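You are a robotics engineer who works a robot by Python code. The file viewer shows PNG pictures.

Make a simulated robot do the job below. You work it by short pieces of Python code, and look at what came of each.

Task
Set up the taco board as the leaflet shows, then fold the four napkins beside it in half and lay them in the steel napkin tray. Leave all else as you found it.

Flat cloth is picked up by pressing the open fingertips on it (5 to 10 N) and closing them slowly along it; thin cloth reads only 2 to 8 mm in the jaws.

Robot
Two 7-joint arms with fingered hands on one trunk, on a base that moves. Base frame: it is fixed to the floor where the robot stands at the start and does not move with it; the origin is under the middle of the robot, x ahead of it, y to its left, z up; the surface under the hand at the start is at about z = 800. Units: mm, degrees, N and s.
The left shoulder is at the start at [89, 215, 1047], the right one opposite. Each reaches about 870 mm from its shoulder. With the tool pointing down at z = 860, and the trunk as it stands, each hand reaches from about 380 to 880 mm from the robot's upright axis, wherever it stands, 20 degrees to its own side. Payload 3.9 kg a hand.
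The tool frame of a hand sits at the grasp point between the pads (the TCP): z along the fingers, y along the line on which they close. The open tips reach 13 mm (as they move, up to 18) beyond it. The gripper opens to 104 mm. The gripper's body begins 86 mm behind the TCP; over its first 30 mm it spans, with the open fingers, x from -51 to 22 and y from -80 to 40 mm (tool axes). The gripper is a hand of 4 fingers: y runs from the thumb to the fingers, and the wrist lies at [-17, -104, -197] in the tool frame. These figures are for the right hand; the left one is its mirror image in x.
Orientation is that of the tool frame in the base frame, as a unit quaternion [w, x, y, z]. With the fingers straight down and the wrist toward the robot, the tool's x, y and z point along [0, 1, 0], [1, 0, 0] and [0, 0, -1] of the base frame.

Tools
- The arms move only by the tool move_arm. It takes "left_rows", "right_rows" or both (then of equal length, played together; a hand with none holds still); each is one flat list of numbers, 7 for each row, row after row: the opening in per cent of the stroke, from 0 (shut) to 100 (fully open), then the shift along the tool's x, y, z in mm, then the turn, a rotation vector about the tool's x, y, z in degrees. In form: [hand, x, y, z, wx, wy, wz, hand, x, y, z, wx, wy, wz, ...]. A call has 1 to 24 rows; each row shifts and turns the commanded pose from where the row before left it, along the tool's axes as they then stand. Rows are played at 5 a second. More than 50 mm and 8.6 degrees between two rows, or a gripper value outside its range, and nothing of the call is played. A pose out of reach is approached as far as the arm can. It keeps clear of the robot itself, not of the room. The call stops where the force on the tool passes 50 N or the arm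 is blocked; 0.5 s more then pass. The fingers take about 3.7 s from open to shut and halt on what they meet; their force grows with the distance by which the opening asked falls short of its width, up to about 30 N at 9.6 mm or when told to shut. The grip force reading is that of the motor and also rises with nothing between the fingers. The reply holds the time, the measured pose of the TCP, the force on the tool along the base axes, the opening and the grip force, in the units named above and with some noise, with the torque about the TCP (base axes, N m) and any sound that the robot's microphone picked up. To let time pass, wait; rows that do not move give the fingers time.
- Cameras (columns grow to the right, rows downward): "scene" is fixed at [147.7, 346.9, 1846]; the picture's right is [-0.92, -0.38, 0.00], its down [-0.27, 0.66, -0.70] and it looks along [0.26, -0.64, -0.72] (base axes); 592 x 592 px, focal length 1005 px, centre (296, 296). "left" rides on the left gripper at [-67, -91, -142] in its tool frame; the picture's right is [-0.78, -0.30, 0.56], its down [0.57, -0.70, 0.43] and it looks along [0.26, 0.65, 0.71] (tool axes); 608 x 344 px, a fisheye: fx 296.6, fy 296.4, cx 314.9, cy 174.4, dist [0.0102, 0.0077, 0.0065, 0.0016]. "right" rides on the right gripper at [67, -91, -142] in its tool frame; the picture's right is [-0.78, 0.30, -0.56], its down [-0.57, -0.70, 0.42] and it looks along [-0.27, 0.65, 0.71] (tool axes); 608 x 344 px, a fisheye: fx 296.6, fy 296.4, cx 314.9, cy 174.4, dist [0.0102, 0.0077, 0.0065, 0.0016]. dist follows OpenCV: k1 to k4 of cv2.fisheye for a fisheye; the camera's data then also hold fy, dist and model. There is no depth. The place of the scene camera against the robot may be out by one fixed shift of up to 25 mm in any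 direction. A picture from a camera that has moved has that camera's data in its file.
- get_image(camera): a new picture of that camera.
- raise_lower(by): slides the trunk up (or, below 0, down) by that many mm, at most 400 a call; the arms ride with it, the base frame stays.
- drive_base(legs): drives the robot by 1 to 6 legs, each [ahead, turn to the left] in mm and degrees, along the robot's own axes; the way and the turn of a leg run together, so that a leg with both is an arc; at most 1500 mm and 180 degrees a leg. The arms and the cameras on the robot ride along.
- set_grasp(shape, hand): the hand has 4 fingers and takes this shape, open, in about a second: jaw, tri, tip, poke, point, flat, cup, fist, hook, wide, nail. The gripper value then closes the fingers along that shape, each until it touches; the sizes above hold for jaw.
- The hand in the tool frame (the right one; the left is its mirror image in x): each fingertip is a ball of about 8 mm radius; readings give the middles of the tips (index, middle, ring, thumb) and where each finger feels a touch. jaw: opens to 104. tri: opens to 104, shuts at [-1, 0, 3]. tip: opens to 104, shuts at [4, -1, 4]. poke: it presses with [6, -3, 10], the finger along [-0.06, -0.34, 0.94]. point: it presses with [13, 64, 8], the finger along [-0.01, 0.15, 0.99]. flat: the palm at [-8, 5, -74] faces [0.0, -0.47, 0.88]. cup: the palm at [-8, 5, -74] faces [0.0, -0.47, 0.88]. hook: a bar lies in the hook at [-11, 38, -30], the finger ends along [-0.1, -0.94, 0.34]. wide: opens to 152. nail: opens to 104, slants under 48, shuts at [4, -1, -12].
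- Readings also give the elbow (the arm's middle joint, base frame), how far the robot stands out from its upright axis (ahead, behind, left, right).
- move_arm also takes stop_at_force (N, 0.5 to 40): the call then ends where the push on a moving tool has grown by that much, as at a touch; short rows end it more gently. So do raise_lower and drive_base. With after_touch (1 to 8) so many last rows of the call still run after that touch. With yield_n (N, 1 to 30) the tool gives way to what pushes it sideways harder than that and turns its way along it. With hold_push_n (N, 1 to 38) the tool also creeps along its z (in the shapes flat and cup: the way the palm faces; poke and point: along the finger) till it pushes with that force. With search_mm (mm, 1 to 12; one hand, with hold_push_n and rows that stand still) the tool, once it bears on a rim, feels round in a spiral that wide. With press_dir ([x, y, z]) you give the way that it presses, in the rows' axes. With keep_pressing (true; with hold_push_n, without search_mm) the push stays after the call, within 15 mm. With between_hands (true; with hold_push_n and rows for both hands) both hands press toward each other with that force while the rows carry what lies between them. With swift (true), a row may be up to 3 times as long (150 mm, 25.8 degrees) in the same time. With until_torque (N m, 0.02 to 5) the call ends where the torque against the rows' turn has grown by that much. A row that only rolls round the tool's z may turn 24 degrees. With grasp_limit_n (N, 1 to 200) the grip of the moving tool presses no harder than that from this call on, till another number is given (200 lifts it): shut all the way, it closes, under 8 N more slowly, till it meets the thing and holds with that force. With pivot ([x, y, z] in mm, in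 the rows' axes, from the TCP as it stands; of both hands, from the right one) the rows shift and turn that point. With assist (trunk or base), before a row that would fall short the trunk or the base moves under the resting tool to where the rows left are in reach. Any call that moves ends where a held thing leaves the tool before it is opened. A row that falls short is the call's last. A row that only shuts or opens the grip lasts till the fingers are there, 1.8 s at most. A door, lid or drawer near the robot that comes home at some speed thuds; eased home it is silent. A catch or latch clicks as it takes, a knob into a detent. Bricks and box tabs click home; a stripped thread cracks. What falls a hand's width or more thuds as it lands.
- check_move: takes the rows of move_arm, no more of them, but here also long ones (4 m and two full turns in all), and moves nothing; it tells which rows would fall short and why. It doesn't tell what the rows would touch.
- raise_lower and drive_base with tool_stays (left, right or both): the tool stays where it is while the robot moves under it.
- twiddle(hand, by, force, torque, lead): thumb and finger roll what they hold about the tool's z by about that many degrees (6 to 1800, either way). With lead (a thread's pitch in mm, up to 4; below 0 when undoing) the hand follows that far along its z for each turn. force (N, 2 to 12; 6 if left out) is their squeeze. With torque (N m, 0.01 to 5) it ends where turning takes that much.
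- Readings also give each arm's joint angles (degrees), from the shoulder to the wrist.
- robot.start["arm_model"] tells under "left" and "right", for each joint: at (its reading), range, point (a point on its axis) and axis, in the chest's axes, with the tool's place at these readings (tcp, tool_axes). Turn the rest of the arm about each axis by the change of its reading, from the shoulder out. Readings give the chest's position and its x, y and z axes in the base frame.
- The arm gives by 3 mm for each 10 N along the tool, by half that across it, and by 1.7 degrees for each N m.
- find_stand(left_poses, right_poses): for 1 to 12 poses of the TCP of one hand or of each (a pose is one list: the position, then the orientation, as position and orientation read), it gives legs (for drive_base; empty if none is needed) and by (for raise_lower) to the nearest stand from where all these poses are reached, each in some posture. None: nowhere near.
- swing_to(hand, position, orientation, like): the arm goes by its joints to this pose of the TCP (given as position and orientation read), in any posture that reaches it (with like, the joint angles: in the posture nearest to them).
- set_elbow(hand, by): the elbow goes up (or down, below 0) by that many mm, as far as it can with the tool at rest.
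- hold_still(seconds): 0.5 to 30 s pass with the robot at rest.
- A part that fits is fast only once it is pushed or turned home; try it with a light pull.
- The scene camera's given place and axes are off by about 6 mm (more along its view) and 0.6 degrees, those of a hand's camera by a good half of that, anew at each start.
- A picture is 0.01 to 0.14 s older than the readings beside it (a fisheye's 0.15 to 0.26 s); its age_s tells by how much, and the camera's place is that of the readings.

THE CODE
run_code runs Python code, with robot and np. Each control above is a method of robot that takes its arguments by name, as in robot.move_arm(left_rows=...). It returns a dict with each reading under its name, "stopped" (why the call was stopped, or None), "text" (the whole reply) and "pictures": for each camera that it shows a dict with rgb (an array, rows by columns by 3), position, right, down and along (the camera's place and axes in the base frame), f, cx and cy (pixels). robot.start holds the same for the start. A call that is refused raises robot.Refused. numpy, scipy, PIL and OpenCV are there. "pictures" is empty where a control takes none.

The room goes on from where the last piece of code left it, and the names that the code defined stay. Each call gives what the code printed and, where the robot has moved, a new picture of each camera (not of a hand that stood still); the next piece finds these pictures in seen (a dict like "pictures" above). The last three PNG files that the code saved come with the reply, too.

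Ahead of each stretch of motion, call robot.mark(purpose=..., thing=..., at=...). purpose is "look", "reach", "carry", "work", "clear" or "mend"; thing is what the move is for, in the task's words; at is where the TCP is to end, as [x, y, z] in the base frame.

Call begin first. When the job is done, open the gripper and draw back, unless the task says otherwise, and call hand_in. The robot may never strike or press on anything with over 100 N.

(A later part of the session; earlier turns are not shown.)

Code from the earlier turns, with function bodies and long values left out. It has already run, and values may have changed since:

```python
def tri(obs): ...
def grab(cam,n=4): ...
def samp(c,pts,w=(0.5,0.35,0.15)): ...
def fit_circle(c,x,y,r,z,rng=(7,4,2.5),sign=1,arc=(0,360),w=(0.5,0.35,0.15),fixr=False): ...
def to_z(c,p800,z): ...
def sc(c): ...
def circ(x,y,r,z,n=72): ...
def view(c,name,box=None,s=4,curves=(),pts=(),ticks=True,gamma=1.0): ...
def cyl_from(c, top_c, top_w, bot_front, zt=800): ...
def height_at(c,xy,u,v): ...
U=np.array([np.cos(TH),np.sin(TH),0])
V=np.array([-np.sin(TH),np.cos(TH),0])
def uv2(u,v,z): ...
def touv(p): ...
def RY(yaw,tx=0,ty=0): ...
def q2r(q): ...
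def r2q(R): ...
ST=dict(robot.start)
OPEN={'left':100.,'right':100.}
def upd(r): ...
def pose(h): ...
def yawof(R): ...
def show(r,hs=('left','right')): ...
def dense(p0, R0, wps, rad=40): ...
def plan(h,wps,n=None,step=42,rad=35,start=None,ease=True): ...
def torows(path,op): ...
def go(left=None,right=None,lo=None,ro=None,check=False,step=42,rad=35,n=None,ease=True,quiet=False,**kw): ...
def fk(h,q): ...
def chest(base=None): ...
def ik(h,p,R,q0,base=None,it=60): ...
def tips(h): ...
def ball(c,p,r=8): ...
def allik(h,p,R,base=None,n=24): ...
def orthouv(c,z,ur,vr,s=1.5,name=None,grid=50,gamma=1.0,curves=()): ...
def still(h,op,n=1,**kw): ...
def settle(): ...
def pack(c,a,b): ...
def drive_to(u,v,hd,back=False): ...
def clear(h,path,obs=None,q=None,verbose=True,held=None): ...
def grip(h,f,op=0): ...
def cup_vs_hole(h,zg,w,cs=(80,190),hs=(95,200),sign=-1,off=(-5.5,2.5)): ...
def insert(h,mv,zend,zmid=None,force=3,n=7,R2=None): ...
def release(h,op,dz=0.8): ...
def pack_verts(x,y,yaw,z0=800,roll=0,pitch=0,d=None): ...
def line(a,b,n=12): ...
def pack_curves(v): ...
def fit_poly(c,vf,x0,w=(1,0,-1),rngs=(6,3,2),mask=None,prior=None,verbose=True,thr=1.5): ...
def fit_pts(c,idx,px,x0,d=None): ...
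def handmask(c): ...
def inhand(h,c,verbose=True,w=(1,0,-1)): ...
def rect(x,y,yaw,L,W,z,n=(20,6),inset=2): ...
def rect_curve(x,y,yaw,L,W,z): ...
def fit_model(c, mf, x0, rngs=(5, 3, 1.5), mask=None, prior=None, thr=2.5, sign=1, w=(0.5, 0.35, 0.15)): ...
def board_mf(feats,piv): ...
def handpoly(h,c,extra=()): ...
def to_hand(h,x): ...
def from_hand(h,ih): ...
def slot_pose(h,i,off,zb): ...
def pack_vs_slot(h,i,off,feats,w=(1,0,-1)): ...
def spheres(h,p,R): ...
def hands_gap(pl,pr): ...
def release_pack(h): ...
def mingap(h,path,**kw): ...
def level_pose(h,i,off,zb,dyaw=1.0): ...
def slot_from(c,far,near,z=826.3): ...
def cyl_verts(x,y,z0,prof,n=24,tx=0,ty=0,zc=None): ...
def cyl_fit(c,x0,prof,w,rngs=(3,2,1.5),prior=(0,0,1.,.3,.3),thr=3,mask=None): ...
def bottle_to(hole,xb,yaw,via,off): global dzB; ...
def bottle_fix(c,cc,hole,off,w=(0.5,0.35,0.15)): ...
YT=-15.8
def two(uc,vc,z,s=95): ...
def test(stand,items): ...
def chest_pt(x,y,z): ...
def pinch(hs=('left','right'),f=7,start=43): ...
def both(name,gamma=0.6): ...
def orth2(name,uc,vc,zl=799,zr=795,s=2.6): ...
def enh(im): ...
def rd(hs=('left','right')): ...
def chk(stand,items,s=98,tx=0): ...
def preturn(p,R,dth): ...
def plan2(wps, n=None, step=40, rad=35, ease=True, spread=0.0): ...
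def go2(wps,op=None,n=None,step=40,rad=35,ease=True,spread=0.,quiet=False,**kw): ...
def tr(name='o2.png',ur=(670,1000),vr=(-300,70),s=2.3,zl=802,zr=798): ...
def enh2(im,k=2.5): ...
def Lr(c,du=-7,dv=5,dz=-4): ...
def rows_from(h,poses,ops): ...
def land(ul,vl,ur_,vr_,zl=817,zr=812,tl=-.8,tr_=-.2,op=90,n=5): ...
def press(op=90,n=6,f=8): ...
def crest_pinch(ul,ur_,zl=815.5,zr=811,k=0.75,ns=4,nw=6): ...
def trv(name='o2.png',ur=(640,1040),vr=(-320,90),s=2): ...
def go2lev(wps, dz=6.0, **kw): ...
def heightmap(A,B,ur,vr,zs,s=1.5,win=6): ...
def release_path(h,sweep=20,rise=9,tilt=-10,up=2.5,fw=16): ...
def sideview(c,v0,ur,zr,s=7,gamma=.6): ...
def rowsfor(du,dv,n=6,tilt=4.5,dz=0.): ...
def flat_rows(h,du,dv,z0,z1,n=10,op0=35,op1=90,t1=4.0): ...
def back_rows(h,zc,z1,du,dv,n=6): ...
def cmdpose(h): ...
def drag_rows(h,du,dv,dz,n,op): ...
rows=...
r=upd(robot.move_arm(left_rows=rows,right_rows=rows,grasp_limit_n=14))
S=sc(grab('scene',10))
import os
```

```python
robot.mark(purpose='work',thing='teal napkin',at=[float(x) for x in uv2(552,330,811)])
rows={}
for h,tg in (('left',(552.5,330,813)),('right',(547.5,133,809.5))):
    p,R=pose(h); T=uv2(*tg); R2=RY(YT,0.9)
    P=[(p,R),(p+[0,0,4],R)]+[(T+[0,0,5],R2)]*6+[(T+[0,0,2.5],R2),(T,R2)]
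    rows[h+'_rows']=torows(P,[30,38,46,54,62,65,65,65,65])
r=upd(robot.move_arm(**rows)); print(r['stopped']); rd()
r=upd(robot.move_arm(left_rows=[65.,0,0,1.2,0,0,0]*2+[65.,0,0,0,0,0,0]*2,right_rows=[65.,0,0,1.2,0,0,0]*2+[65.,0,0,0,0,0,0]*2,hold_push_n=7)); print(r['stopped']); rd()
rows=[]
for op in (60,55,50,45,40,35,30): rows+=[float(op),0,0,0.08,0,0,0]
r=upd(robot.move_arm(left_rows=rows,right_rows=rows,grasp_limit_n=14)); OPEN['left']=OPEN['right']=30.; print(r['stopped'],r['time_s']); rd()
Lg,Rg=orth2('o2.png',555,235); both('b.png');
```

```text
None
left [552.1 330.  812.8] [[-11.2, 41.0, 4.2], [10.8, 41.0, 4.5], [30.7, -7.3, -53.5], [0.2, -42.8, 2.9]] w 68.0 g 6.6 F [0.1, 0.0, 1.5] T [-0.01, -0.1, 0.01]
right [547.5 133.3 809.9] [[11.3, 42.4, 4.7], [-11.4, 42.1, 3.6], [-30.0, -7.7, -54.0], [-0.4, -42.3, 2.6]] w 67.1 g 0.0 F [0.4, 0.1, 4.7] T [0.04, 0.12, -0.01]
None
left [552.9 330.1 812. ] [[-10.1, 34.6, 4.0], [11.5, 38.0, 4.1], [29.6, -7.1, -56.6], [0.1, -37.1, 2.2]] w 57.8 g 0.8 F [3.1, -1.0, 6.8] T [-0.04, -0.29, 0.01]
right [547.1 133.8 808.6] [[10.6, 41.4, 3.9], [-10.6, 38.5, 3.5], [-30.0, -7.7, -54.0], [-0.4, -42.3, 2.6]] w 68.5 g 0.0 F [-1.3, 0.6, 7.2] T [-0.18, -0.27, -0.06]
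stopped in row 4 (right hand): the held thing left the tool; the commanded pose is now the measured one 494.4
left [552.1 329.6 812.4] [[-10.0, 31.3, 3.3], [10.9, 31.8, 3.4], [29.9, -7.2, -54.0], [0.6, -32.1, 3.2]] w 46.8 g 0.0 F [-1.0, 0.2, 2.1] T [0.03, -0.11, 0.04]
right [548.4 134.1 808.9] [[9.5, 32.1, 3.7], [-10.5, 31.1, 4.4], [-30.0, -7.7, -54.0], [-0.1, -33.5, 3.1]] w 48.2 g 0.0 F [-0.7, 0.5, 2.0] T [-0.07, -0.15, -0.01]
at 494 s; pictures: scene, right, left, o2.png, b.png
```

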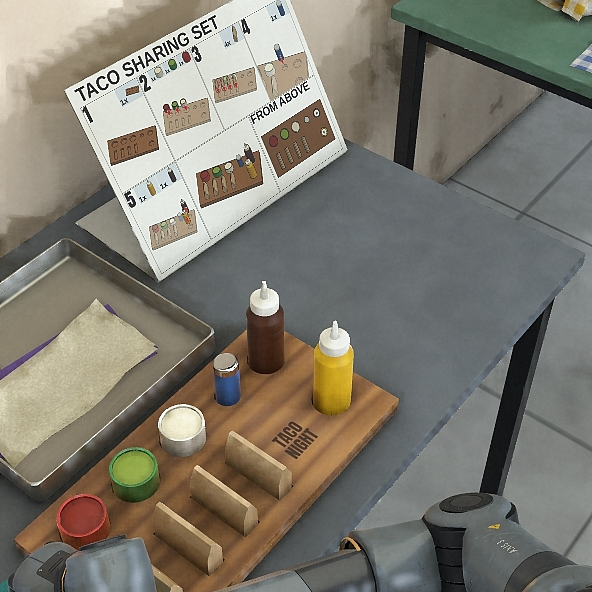

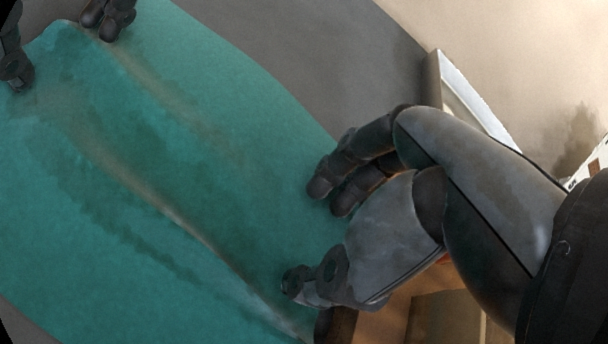

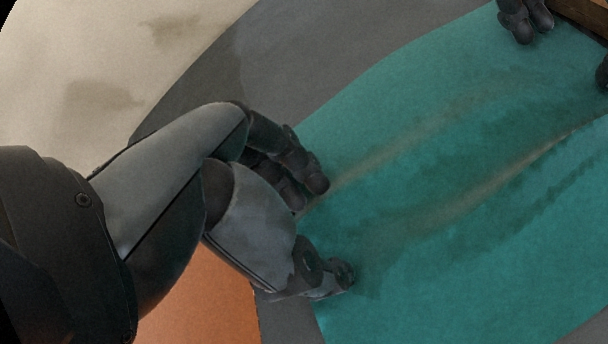

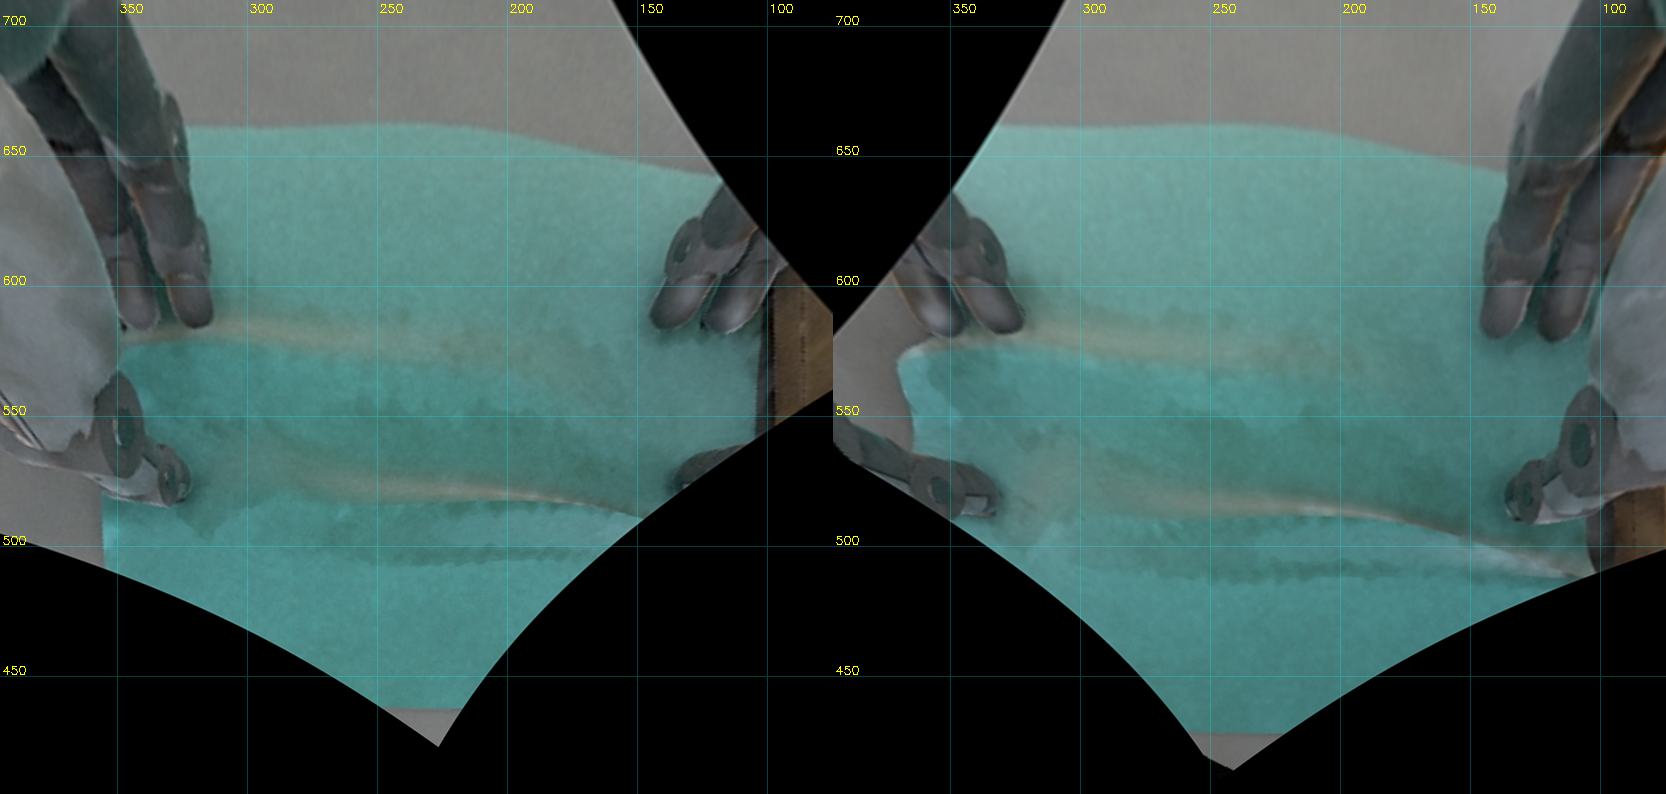

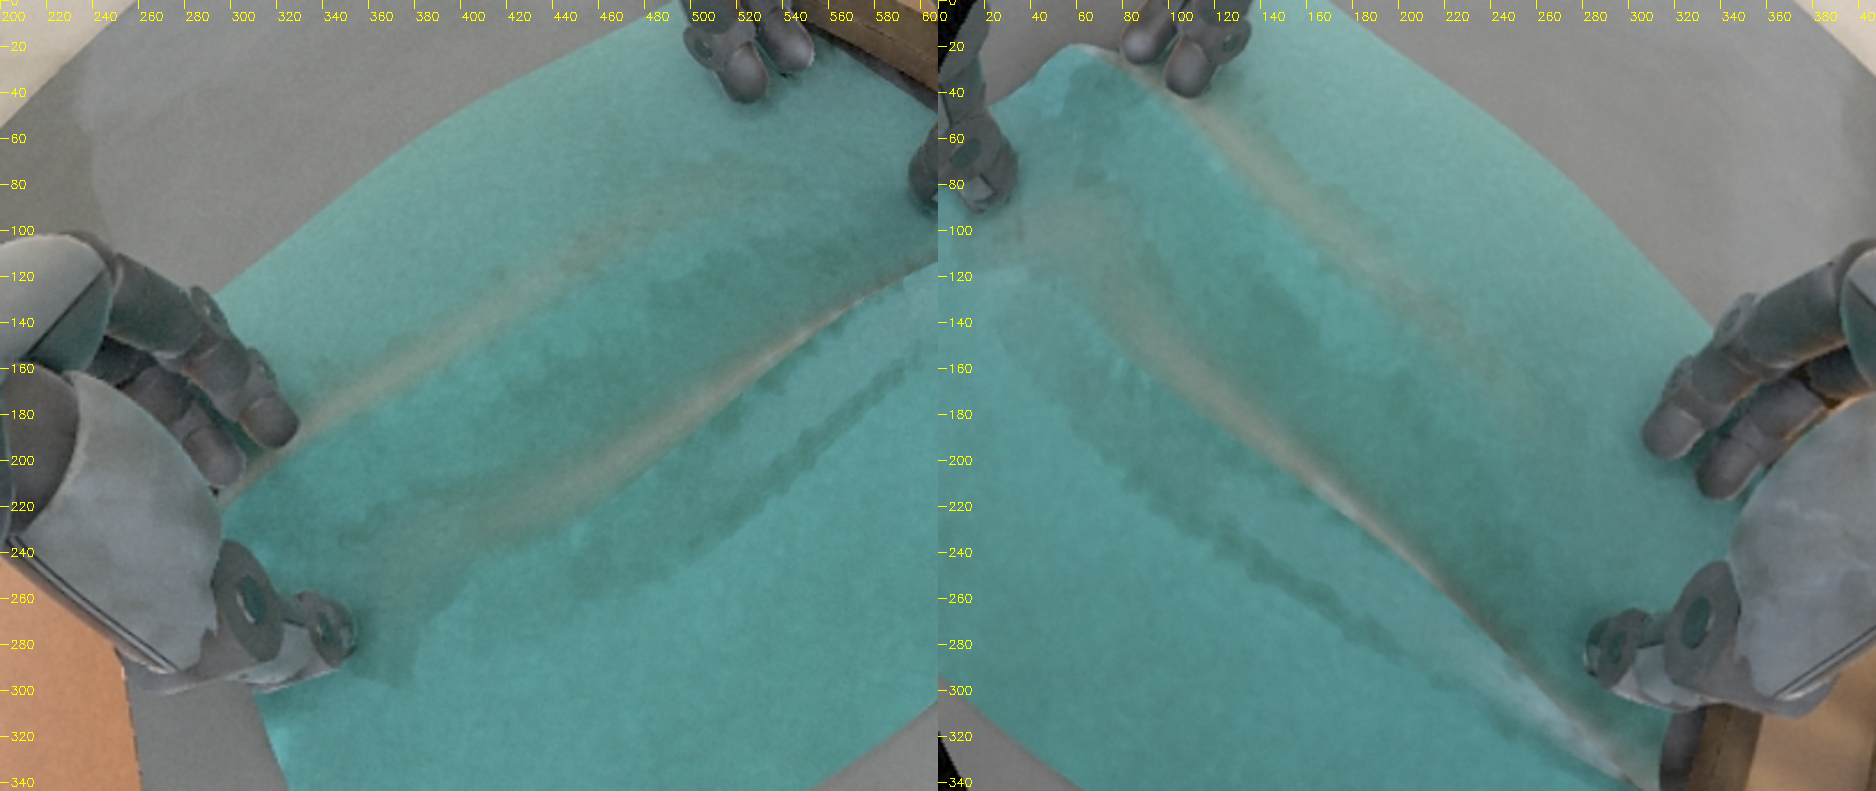

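```python
robot.mark(purpose='mend',thing='teal napkin',at=[float(x) for x in uv2(615,134,815)])
rows={}
for h,z1,d0,du,dv in (('left',816.4,38,27,2),('right',813.0,25,47,0)):
    p,R=pose(h); u,v,z=touv(p); R2=RY(YT,12)
    P=[(p,R),(uv2(u+2,v,z+8),RY(YT,4)),(uv2(u+d0*.35,v,z+14),RY(YT,9)),(uv2(u+d0*.8,v,z+13),R2),(uv2(u+d0,v,z1+5),R2),(uv2(u+d0,v,z1+1.5),R2),(uv2(u+d0,v,z1),R2),(uv2(u+d0,v,z1),R2)]
    P+=[(uv2(u+d0+du*i/8,v+dv*i/8,z1),R2) for i in range(1,9)]
    rows[h+'_rows']=torows(P,48)
print(robot.check_move(**rows)['text'][:200])
r=upd(robot.move_arm(**rows)); OPEN['left']=OPEN['right']=48.; print(r['stopped']); rd()
Lg,Rg=orth2('o2.png',565,235)
```

```text
every row is in reach
left fingertips at the last pose, as now bent (base frame): [[710.0, 134.0, 804.0], [716.0, 154.0, 804.0], [697.0, 179.0, 869.0], [654.0, 160.0, 819.0]]
right fingertips at the l
None
left [616.5 330.8 818.3] [[-9.9, 33.1, 4.9], [11.7, 33.9, 4.1], [29.9, -7.2, -54.0], [0.1, -33.5, 3.9]] w 50.5 g 0.0 F [-3.2, 1.4, 4.3] T [-0.12, -0.1, -0.01]
right [618.  134.7 815.1] [[10.3, 32.7, 3.7], [-10.8, 34.3, 5.1], [-30.0, -7.7, -54.0], [-0.1, -33.5, 3.1]] w 50.3 g 0.1 F [-3.6, 0.9, 4.8] T [-0.06, -0.29, -0.01]
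at 498 s; pictures: scene, right, left, o2.png
```

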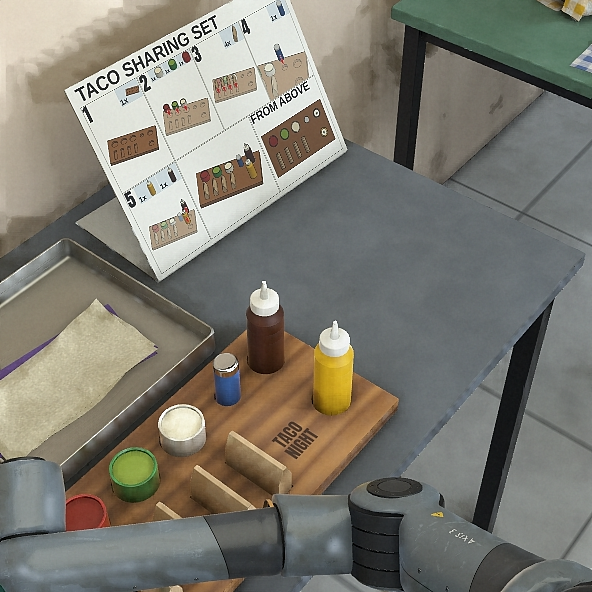

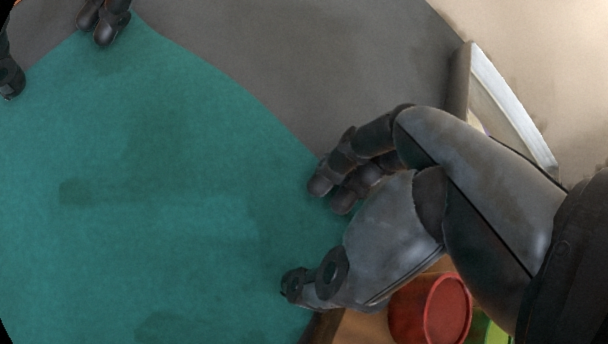

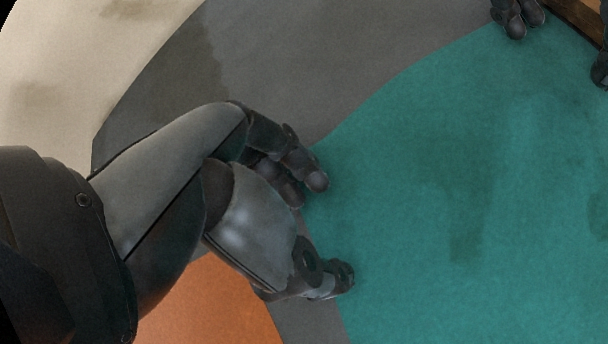

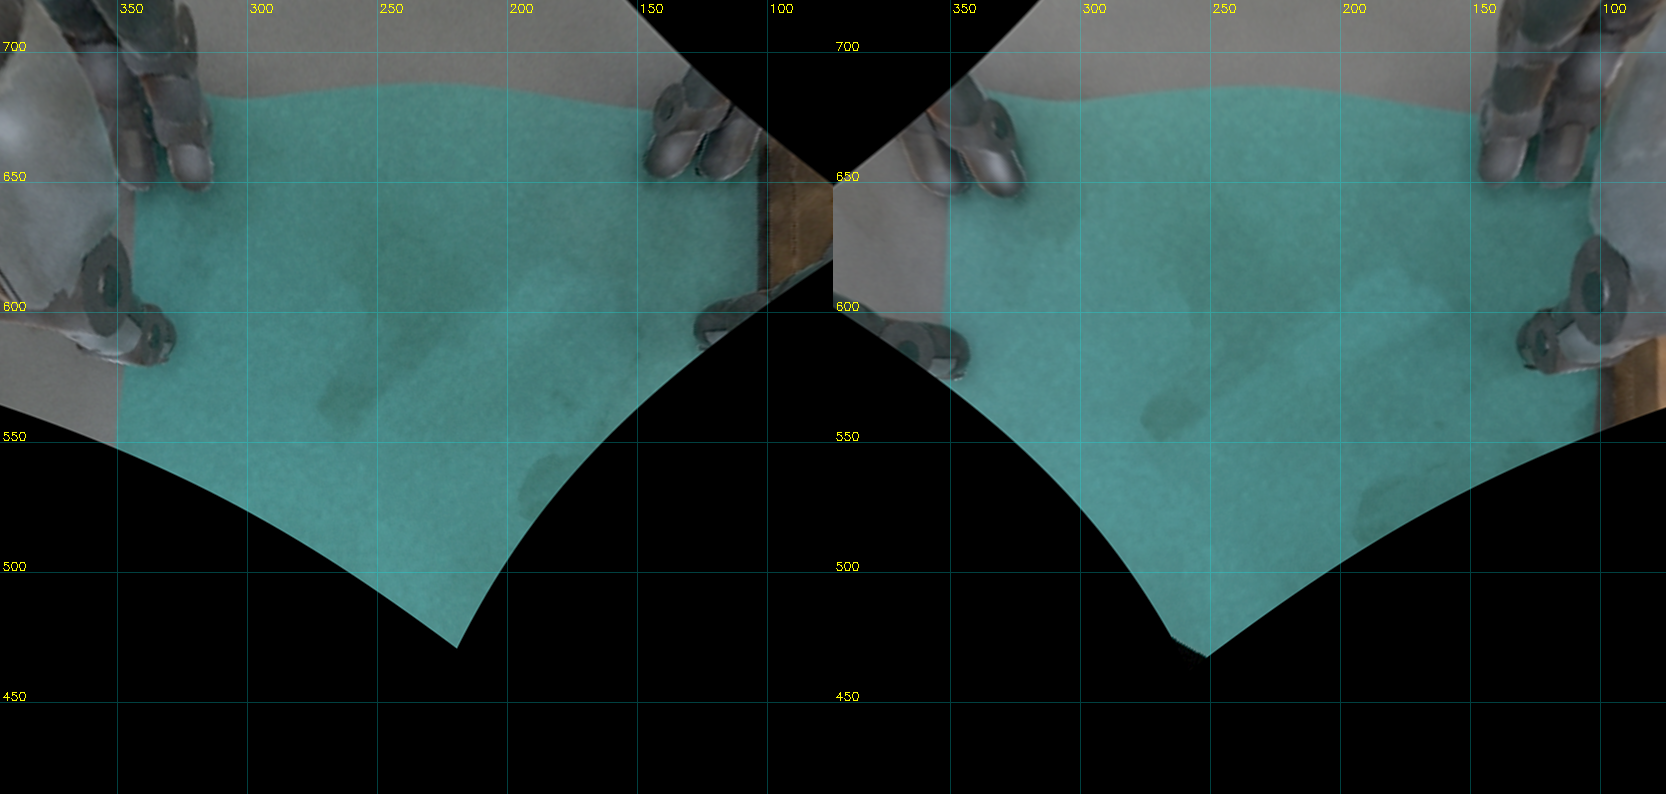

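```python
robot.mark(purpose='reach',thing='teal napkin',at=[float(x) for x in uv2(564,325,815)])
rows={}
for h,tg,tx in (('left',(564,325,816),0.3),('right',(552.5,129.5,812.5),0.5)):
    p,R=cmdpose(h); T=uv2(*tg)
    P=plan(h,[(p+[0,0,12],R),(T+uv2(6,0,14),RY(YT,2)),(T+[0,0,6],RY(YT,tx)),(T,RY(YT,tx))],n=9,rad=4,start=(p,R))
    rows[h+'_rows']=torows(P,[48,54,61,68,68,68,68,68,68])
r=upd(robot.move_arm(**rows)); OPEN['left']=OPEN['right']=68.; print(r['stopped']); rd()
print([np.degrees((RY(YT,0).inv()*pose(h)[1]).as_rotvec()).round(1) for h in ('left','right')])
Lg,Rg=orth2('o2.png',560,230)
```

```text
None
left [564.4 326.  813.5] [[-10.8, 42.5, 4.1], [10.3, 42.9, 4.2], [29.9, -7.2, -54.0], [-0.5, -44.5, 3.1]] w 71.0 g 0.0 F [0.0, 0.0, -0.2] T [0.0, 0.01, 0.01]
right [553.9 128.7 810.4] [[11.0, 43.1, 3.9], [-11.2, 43.1, 4.2], [-30.0, -7.7, -54.0], [-0.1, -44.1, 3.3]] w 70.8 g 0.0 F [-0.4, 0.4, -0.4] T [-0.05, -0.08, -0.03]
[array([0.8, 0.2, 0. ]), array([ 0.9, -0. , -0.3])]
at 500 s; pictures: scene, right, left, o2.png
```

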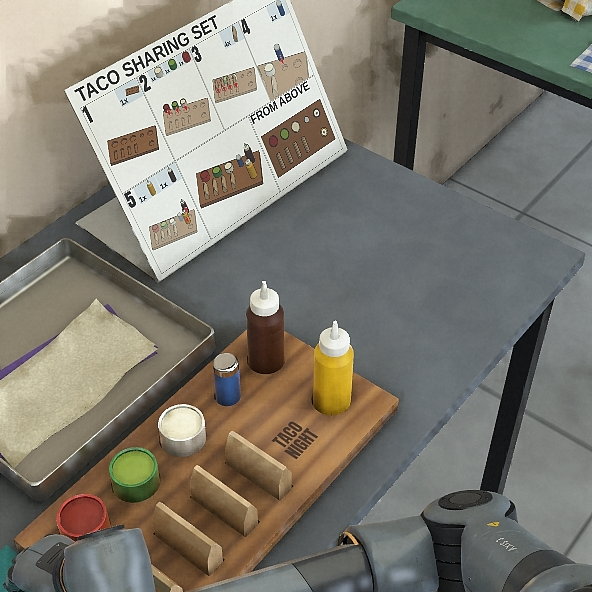

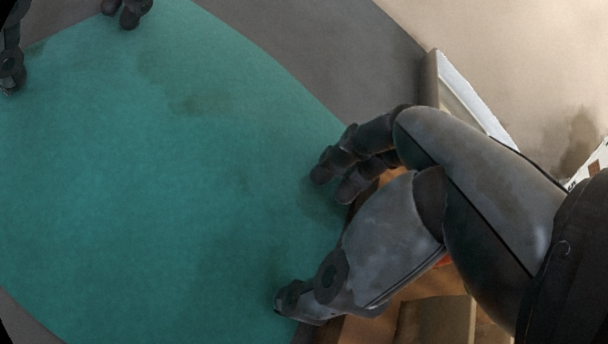

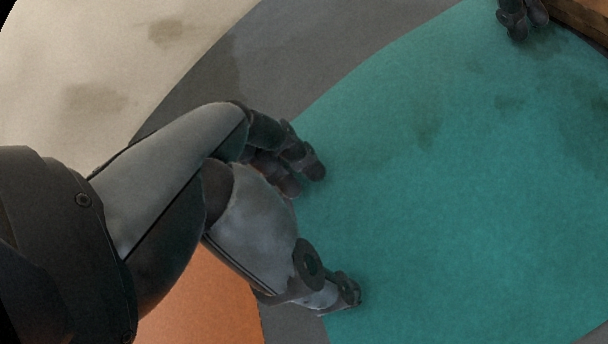

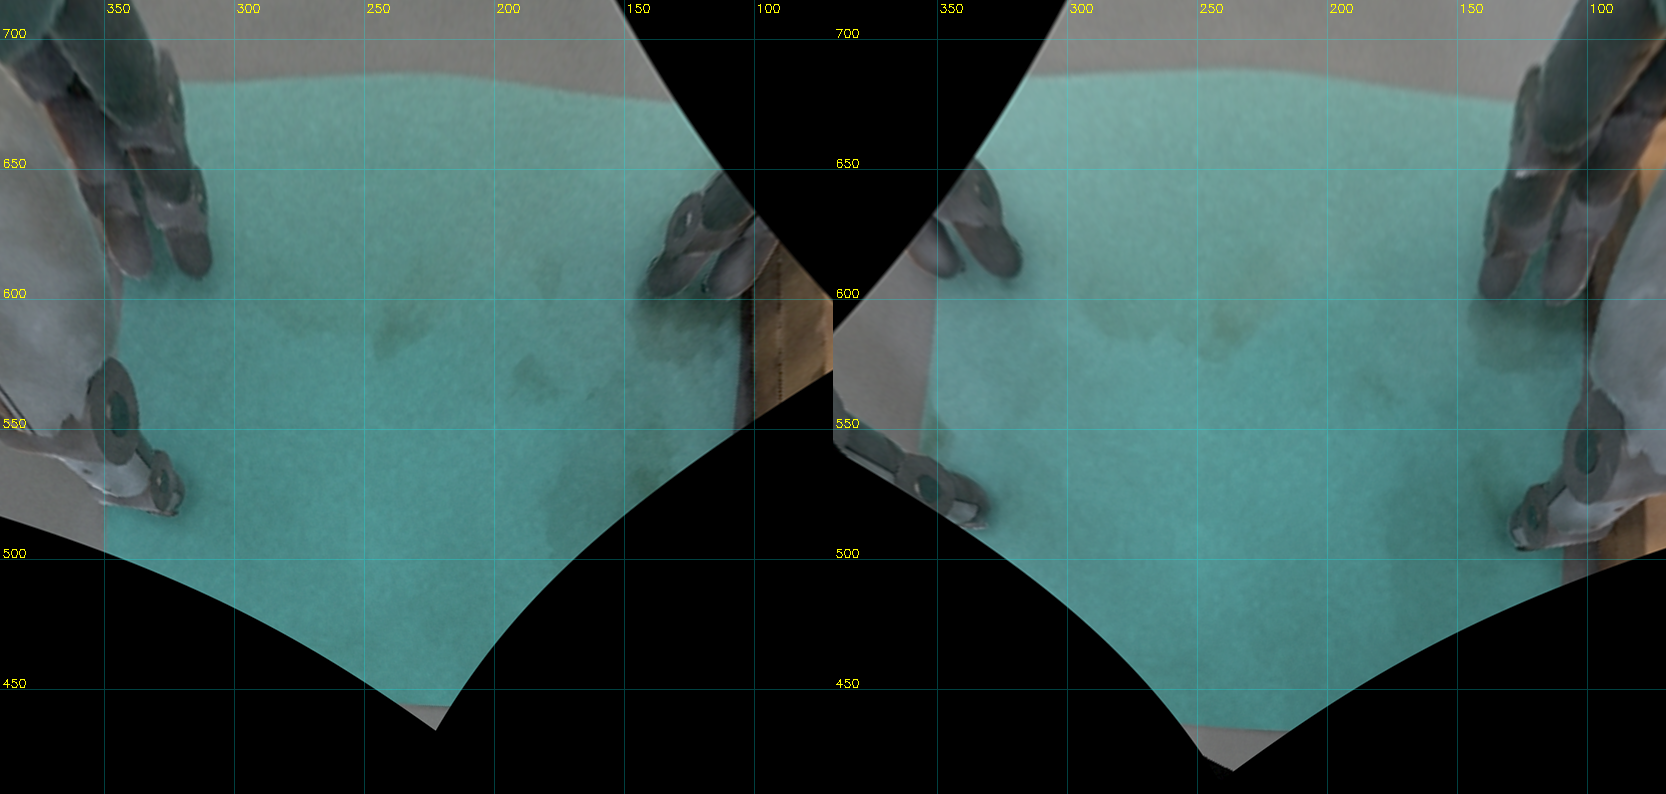

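```python
upd(robot.get_image(camera='left')); rd()
robot.mark(purpose='work',thing='teal napkin',at=[float(x) for x in uv2(564.5,326,811)])
Z0={h:(np.array(ST[h+'_contact_force']),np.array(ST[h+'_wrist_torque'])) for h in ('left','right')}
def cop(h):
    F=np.array(ST[h+'_contact_force'])-Z0[h][0]; T=np.array(ST[h+'_wrist_torque'])-Z0[h][1]
    # contact 13 mm under the TCP
    Tv=T@V; Fu=F@U
    return round(float((-Tv*1000-13*Fu)/max(F[2],.5)),1),round(float(F[2]),1),round(float(Fu),1)
r=upd(robot.move_arm(left_rows=[68.,0,0.5,1.8,-0.25,0,0]*2+[68.,0,0,0,0,0,0]*2,right_rows=[68.,0,0,1.8,-0.2,0,0]*2+[68.,0,0,0,0,0,0]*2,hold_push_n=9)); print(r['stopped']); rd()
print({h:cop(h) for h in Z0})
```

```text
left [564.4 326.  813.5] [[-10.8, 42.5, 4.1], [10.3, 42.9, 4.2], [29.9, -7.2, -54.0], [-0.5, -44.5, 3.1]] w 71.0 g 0.0 F [0.0, 0.0, -0.2] T [0.0, 0.01, 0.01]
right [553.9 128.7 810.4] [[11.0, 43.1, 3.9], [-11.2, 43.1, 4.2], [-30.0, -7.7, -54.0], [-0.1, -44.1, 3.3]] w 70.8 g 0.0 F [-0.4, 0.4, -0.4] T [-0.05, -0.08, -0.03]
None
left [565.1 325.5 811.4] [[-10.8, 42.5, 4.1], [11.0, 42.1, 3.9], [29.9, -7.2, -54.0], [-0.5, -44.5, 3.1]] w 69.9 g 0.0 F [-0.2, 1.5, 9.8] T [0.11, -0.05, 0.07]
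right [553.8 128.6 808.4] [[11.0, 43.1, 3.9], [-11.2, 43.1, 4.2], [-30.0, -7.7, -54.0], [-0.1, -44.1, 3.3]] w 70.4 g 0.1 F [-0.1, -1.1, 10.5] T [-0.08, -0.08, -0.05]
{'left': (3.6, 10.0, -0.6), 'right': (-0.1, 10.9, 0.7)}
at 501 s; pictures: scene
```

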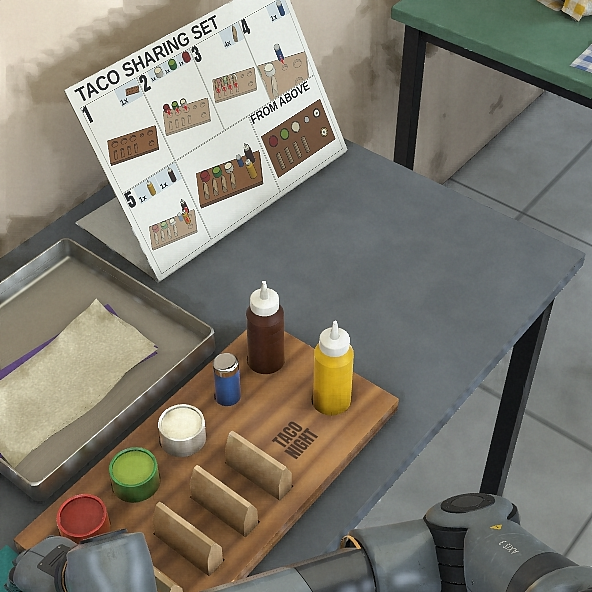

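```python
r=upd(robot.move_arm(left_rows=[36.,0,0,0,0,0,0],right_rows=[36.,0,0,0,0,0,0],grasp_limit_n=22)); OPEN['left']=OPEN['right']=36.; print(r['stopped'],r['time_s']); rd()
print({h:cop(h) for h in Z0})
Lg,Rg=orth2('o2.png',560,230); both('b.png');
```

```text
None 502.8
left [568.  324.8 809.8] [[-7.9, 16.9, 2.2], [11.3, 17.1, 1.2], [30.1, -6.9, -60.2], [-1.4, -6.0, -2.5]] w 27.0 g 7.6 F [3.7, -2.1, 5.7] T [-0.08, -0.1, 0.03]
right [556.3 129.1 807.1] [[7.8, 17.7, 2.8], [-11.8, 17.9, 0.6], [-29.8, -7.1, -59.5], [1.9, -5.3, -2.0]] w 27.4 g 8.4 F [4.3, -0.3, 9.2] T [-0.03, -0.21, -0.04]
{'left': (12.5, 5.9, 4.1), 'right': (6.1, 9.6, 4.7)}
at 504 s; pictures: scene, right, left, o2.png, b.png
```

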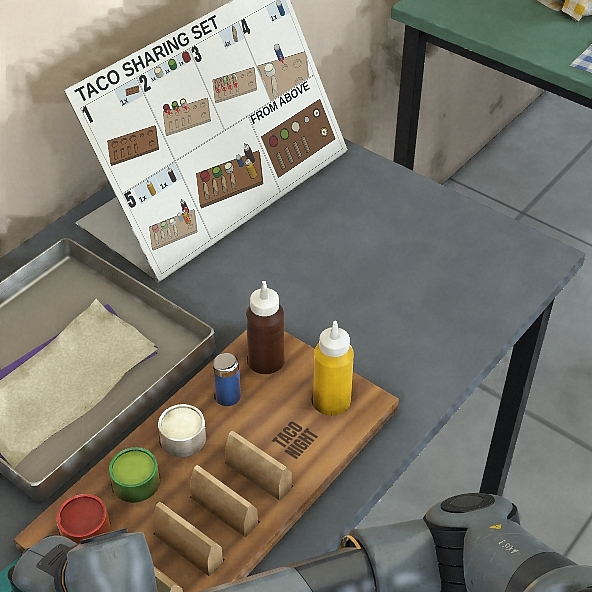

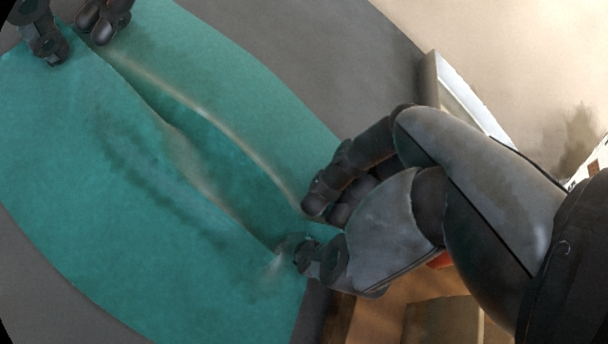

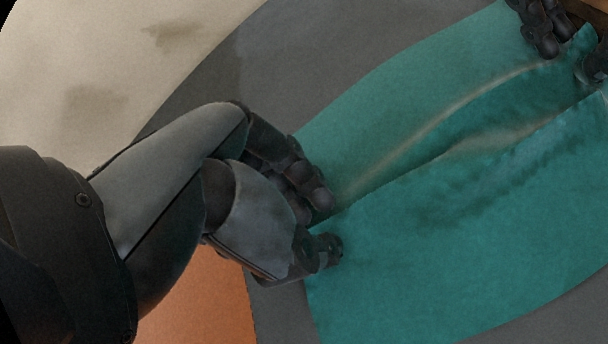

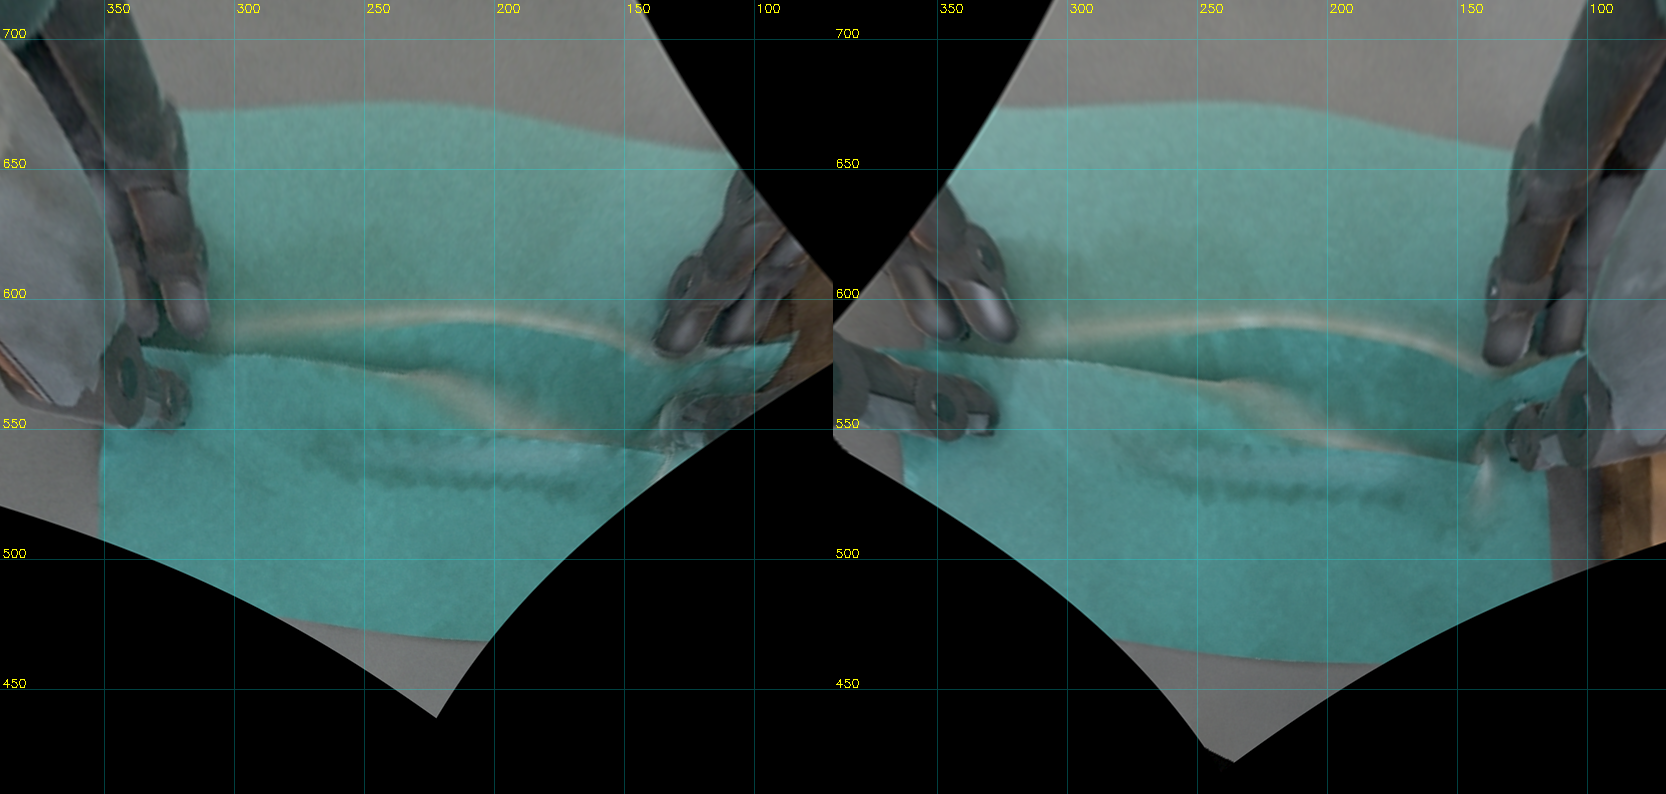

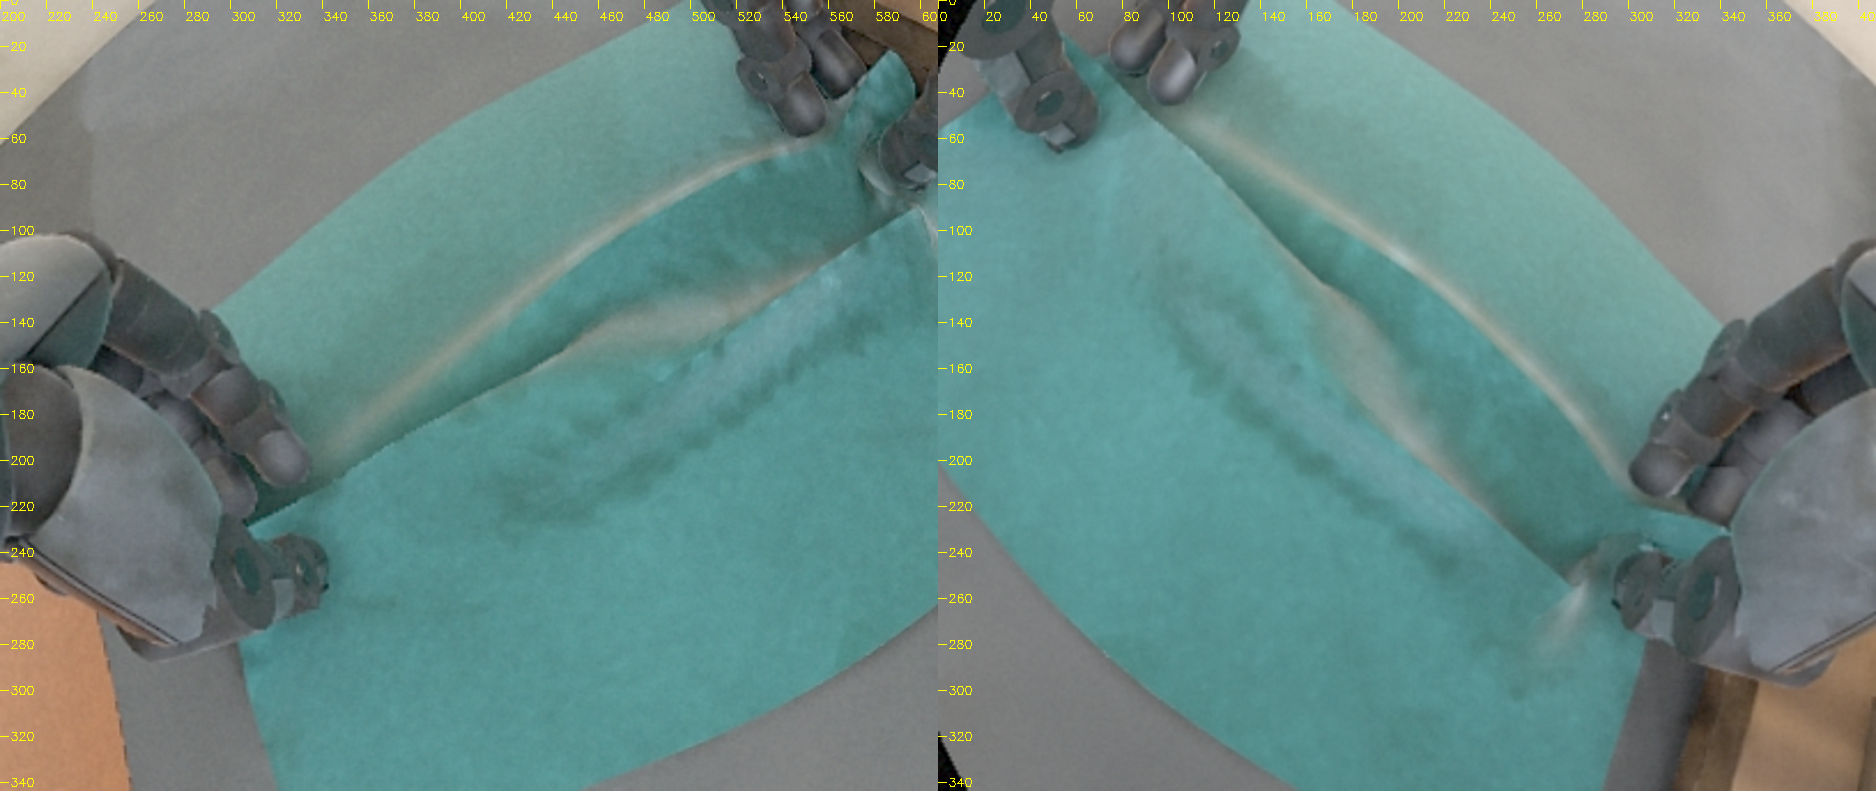

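```python
robot.mark(purpose='mend',thing='teal napkin',at=[float(x) for x in uv2(660,134,816)])
rows={};PP={}
for h,z1,u0,v0,du,dv in (('left',817.6,600,323,62,5),('right',814.2,584,130,74,5)):
    p,R=cmdpose(h); u,v,z=touv(p); R2=RY(YT,15)
    P=[(p,R),(uv2(u,v,z+7),RY(YT,0.5)),(uv2(u,v,z+16),RY(YT,2)),(uv2(u+3,v,z+25),RY(YT,6)),(uv2((u+u0)/2,v0,z+28),RY(YT,11)),(uv2(u0-2,v0,z+24),R2),(uv2(u0,v0,z1+6),R2),(uv2(u0,v0,z1+2),R2),(uv2(u0,v0,z1),R2),(uv2(u0,v0,z1),R2)]
    P+=[(uv2(u0+du*i/11,v0+dv*i/11,z1),R2) for i in range(1,12)]
    rows[h+'_rows']=torows(P,[42,46]+[48]*18); PP[h]=P
print(robot.check_move(**rows)['text'][:300]); g=mingap('right',PP['right']); print(g)
if g>15:
    r=upd(robot.move_arm(**rows)); OPEN['left']=OPEN['right']=48.; print(r['stopped']); rd()
    Lg,Rg=orth2('o2.png',595,235)
```

```text
every row is in reach
left fingertips at the last pose, as now bent (base frame): [[737.0, 126.0, 806.0], [743.0, 144.0, 806.0], [743.0, 164.0, 875.0], [710.0, 141.0, 816.0]]
right fingertips at the last pose, as now bent (base frame): [[686.0, -46.0, 801.0], [682.0, -64.0, 802.0], [671.0, -81.0, 87
margin 33 err 0.0 q [ 66.  35. -70.  72.  57. -67.  56.] {}
50
None
left [657.3 328.6 819.8] [[-9.4, 31.8, 3.9], [11.1, 33.7, 4.7], [30.1, -6.5, -53.5], [0.0, -34.2, 3.1]] w 49.8 g 0.1 F [-5.7, 1.0, 7.8] T [-0.09, -0.16, -0.03]
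right [653.  135.2 816.1] [[10.5, 31.4, 4.4], [-11.2, 34.8, 4.5], [-30.2, -6.3, -54.2], [-0.2, -34.2, 3.0]] w 49.1 g 0.0 F [-6.1, 1.3, 7.6] T [-0.03, -0.3, 0.02]
at 508 s; pictures: scene, right, left, o2.png
```

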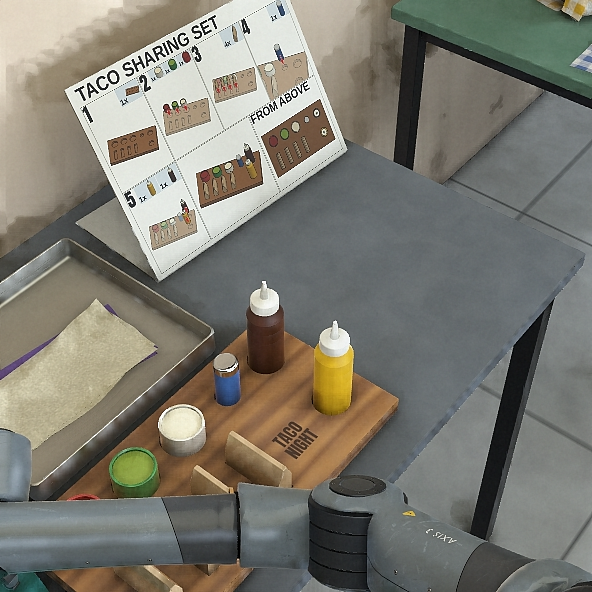

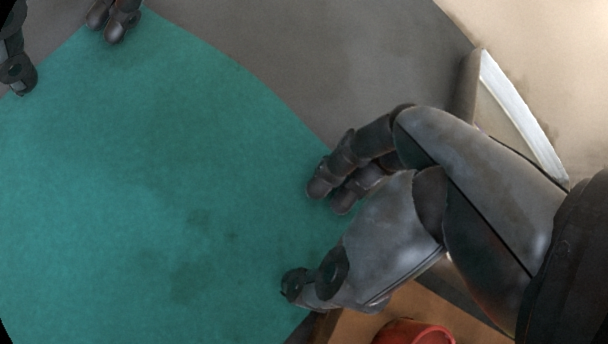

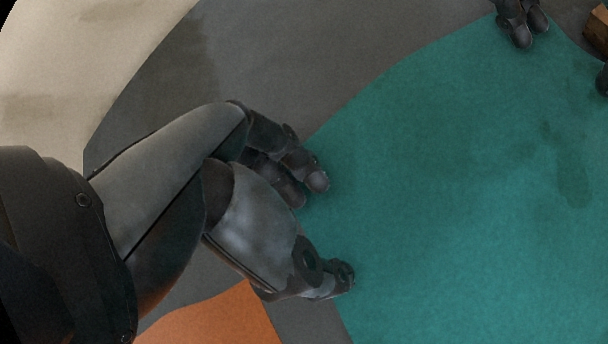

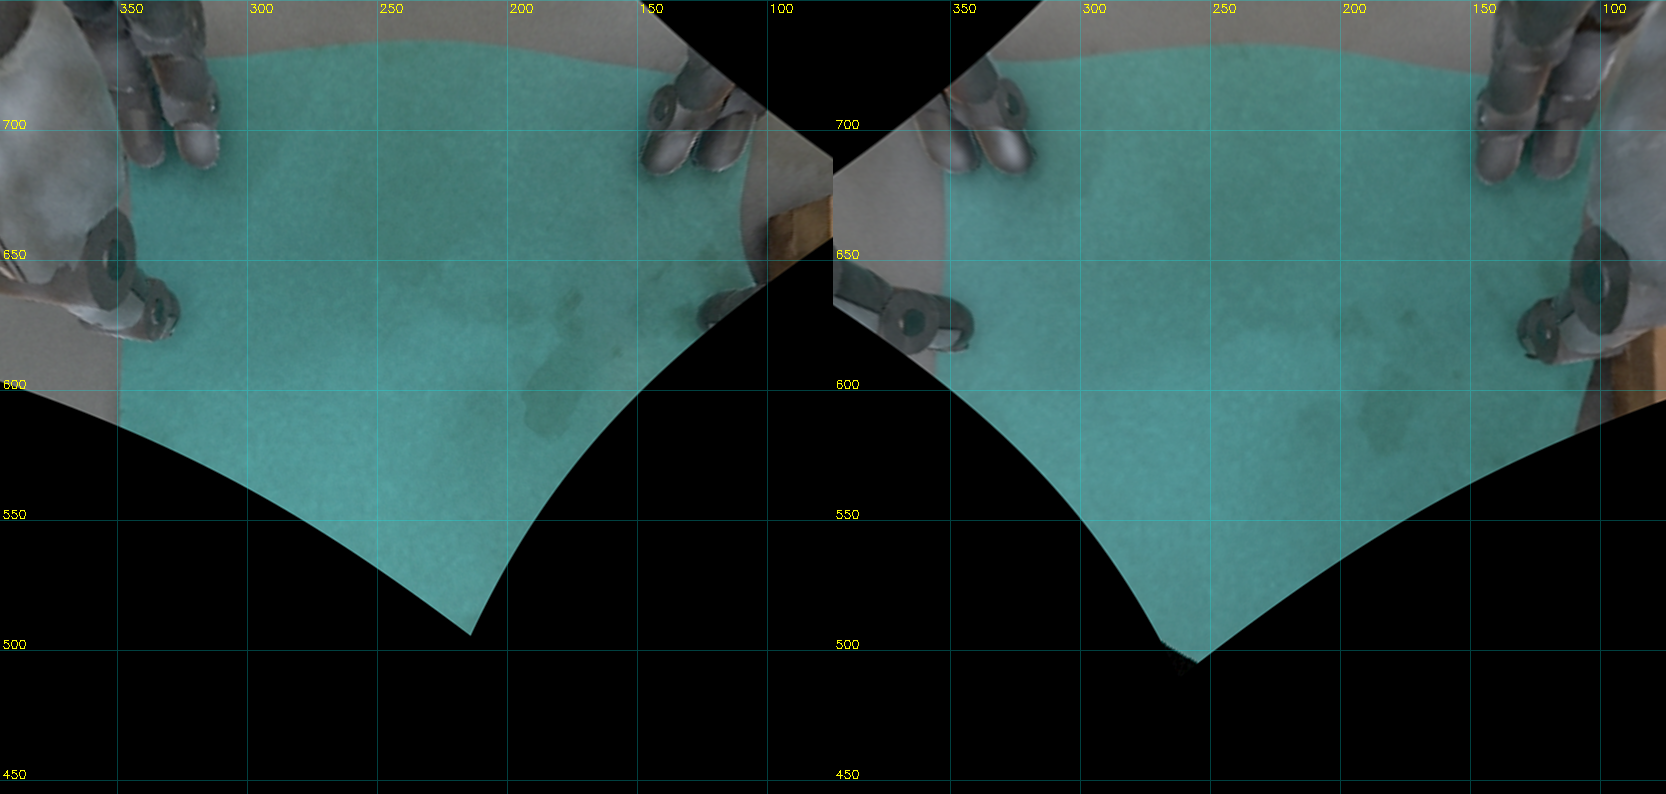

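```python
robot.mark(purpose='reach',thing='teal napkin',at=[float(x) for x in uv2(610,325,815)])
rows={}
for h,tg,tx in (('left',(609,325,818),-0.2),('right',(597.5,134.5,814.5),0.0)):
    p,R=cmdpose(h); T=uv2(*tg)
    P=plan(h,[(p+[0,0,13],R),(T+uv2(6,0,13),RY(YT,2)),(T+[0,0,6],RY(YT,tx)),(T,RY(YT,tx))],n=9,rad=4,start=(p,R))
    rows[h+'_rows']=torows(P,[48,48,44,44,44,44,44,44,44])
r=upd(robot.move_arm(**rows)); OPEN['left']=OPEN['right']=44.; print(r['stopped']); rd()
print([np.degrees((RY(YT,0).inv()*pose(h)[1]).as_rotvec()).round(1) for h in ('left','right')])
Lg,Rg=orth2('o2.png',600,230); both('b.png');
```

```text
None
left [610.2 325.6 815. ] [[-10.7, 31.5, 4.2], [11.4, 30.9, 4.2], [30.1, -6.5, -53.5], [-0.3, -31.7, 2.9]] w 45.6 g 0.1 F [0.0, -0.1, -0.3] T [0.0, 0.0, 0.01]
right [599.2 133.5 811.9] [[9.7, 30.3, 4.1], [-10.3, 30.8, 4.1], [-30.2, -6.3, -54.2], [0.4, -31.2, 3.4]] w 45.9 g 0.0 F [-0.9, 0.5, -0.3] T [-0.06, -0.15, -0.03]
[array([0.3, 0.2, 0.1]), array([ 0.6, -0.2,  0. ])]
at 510 s; pictures: scene, right, left, o2.png, b.png
```

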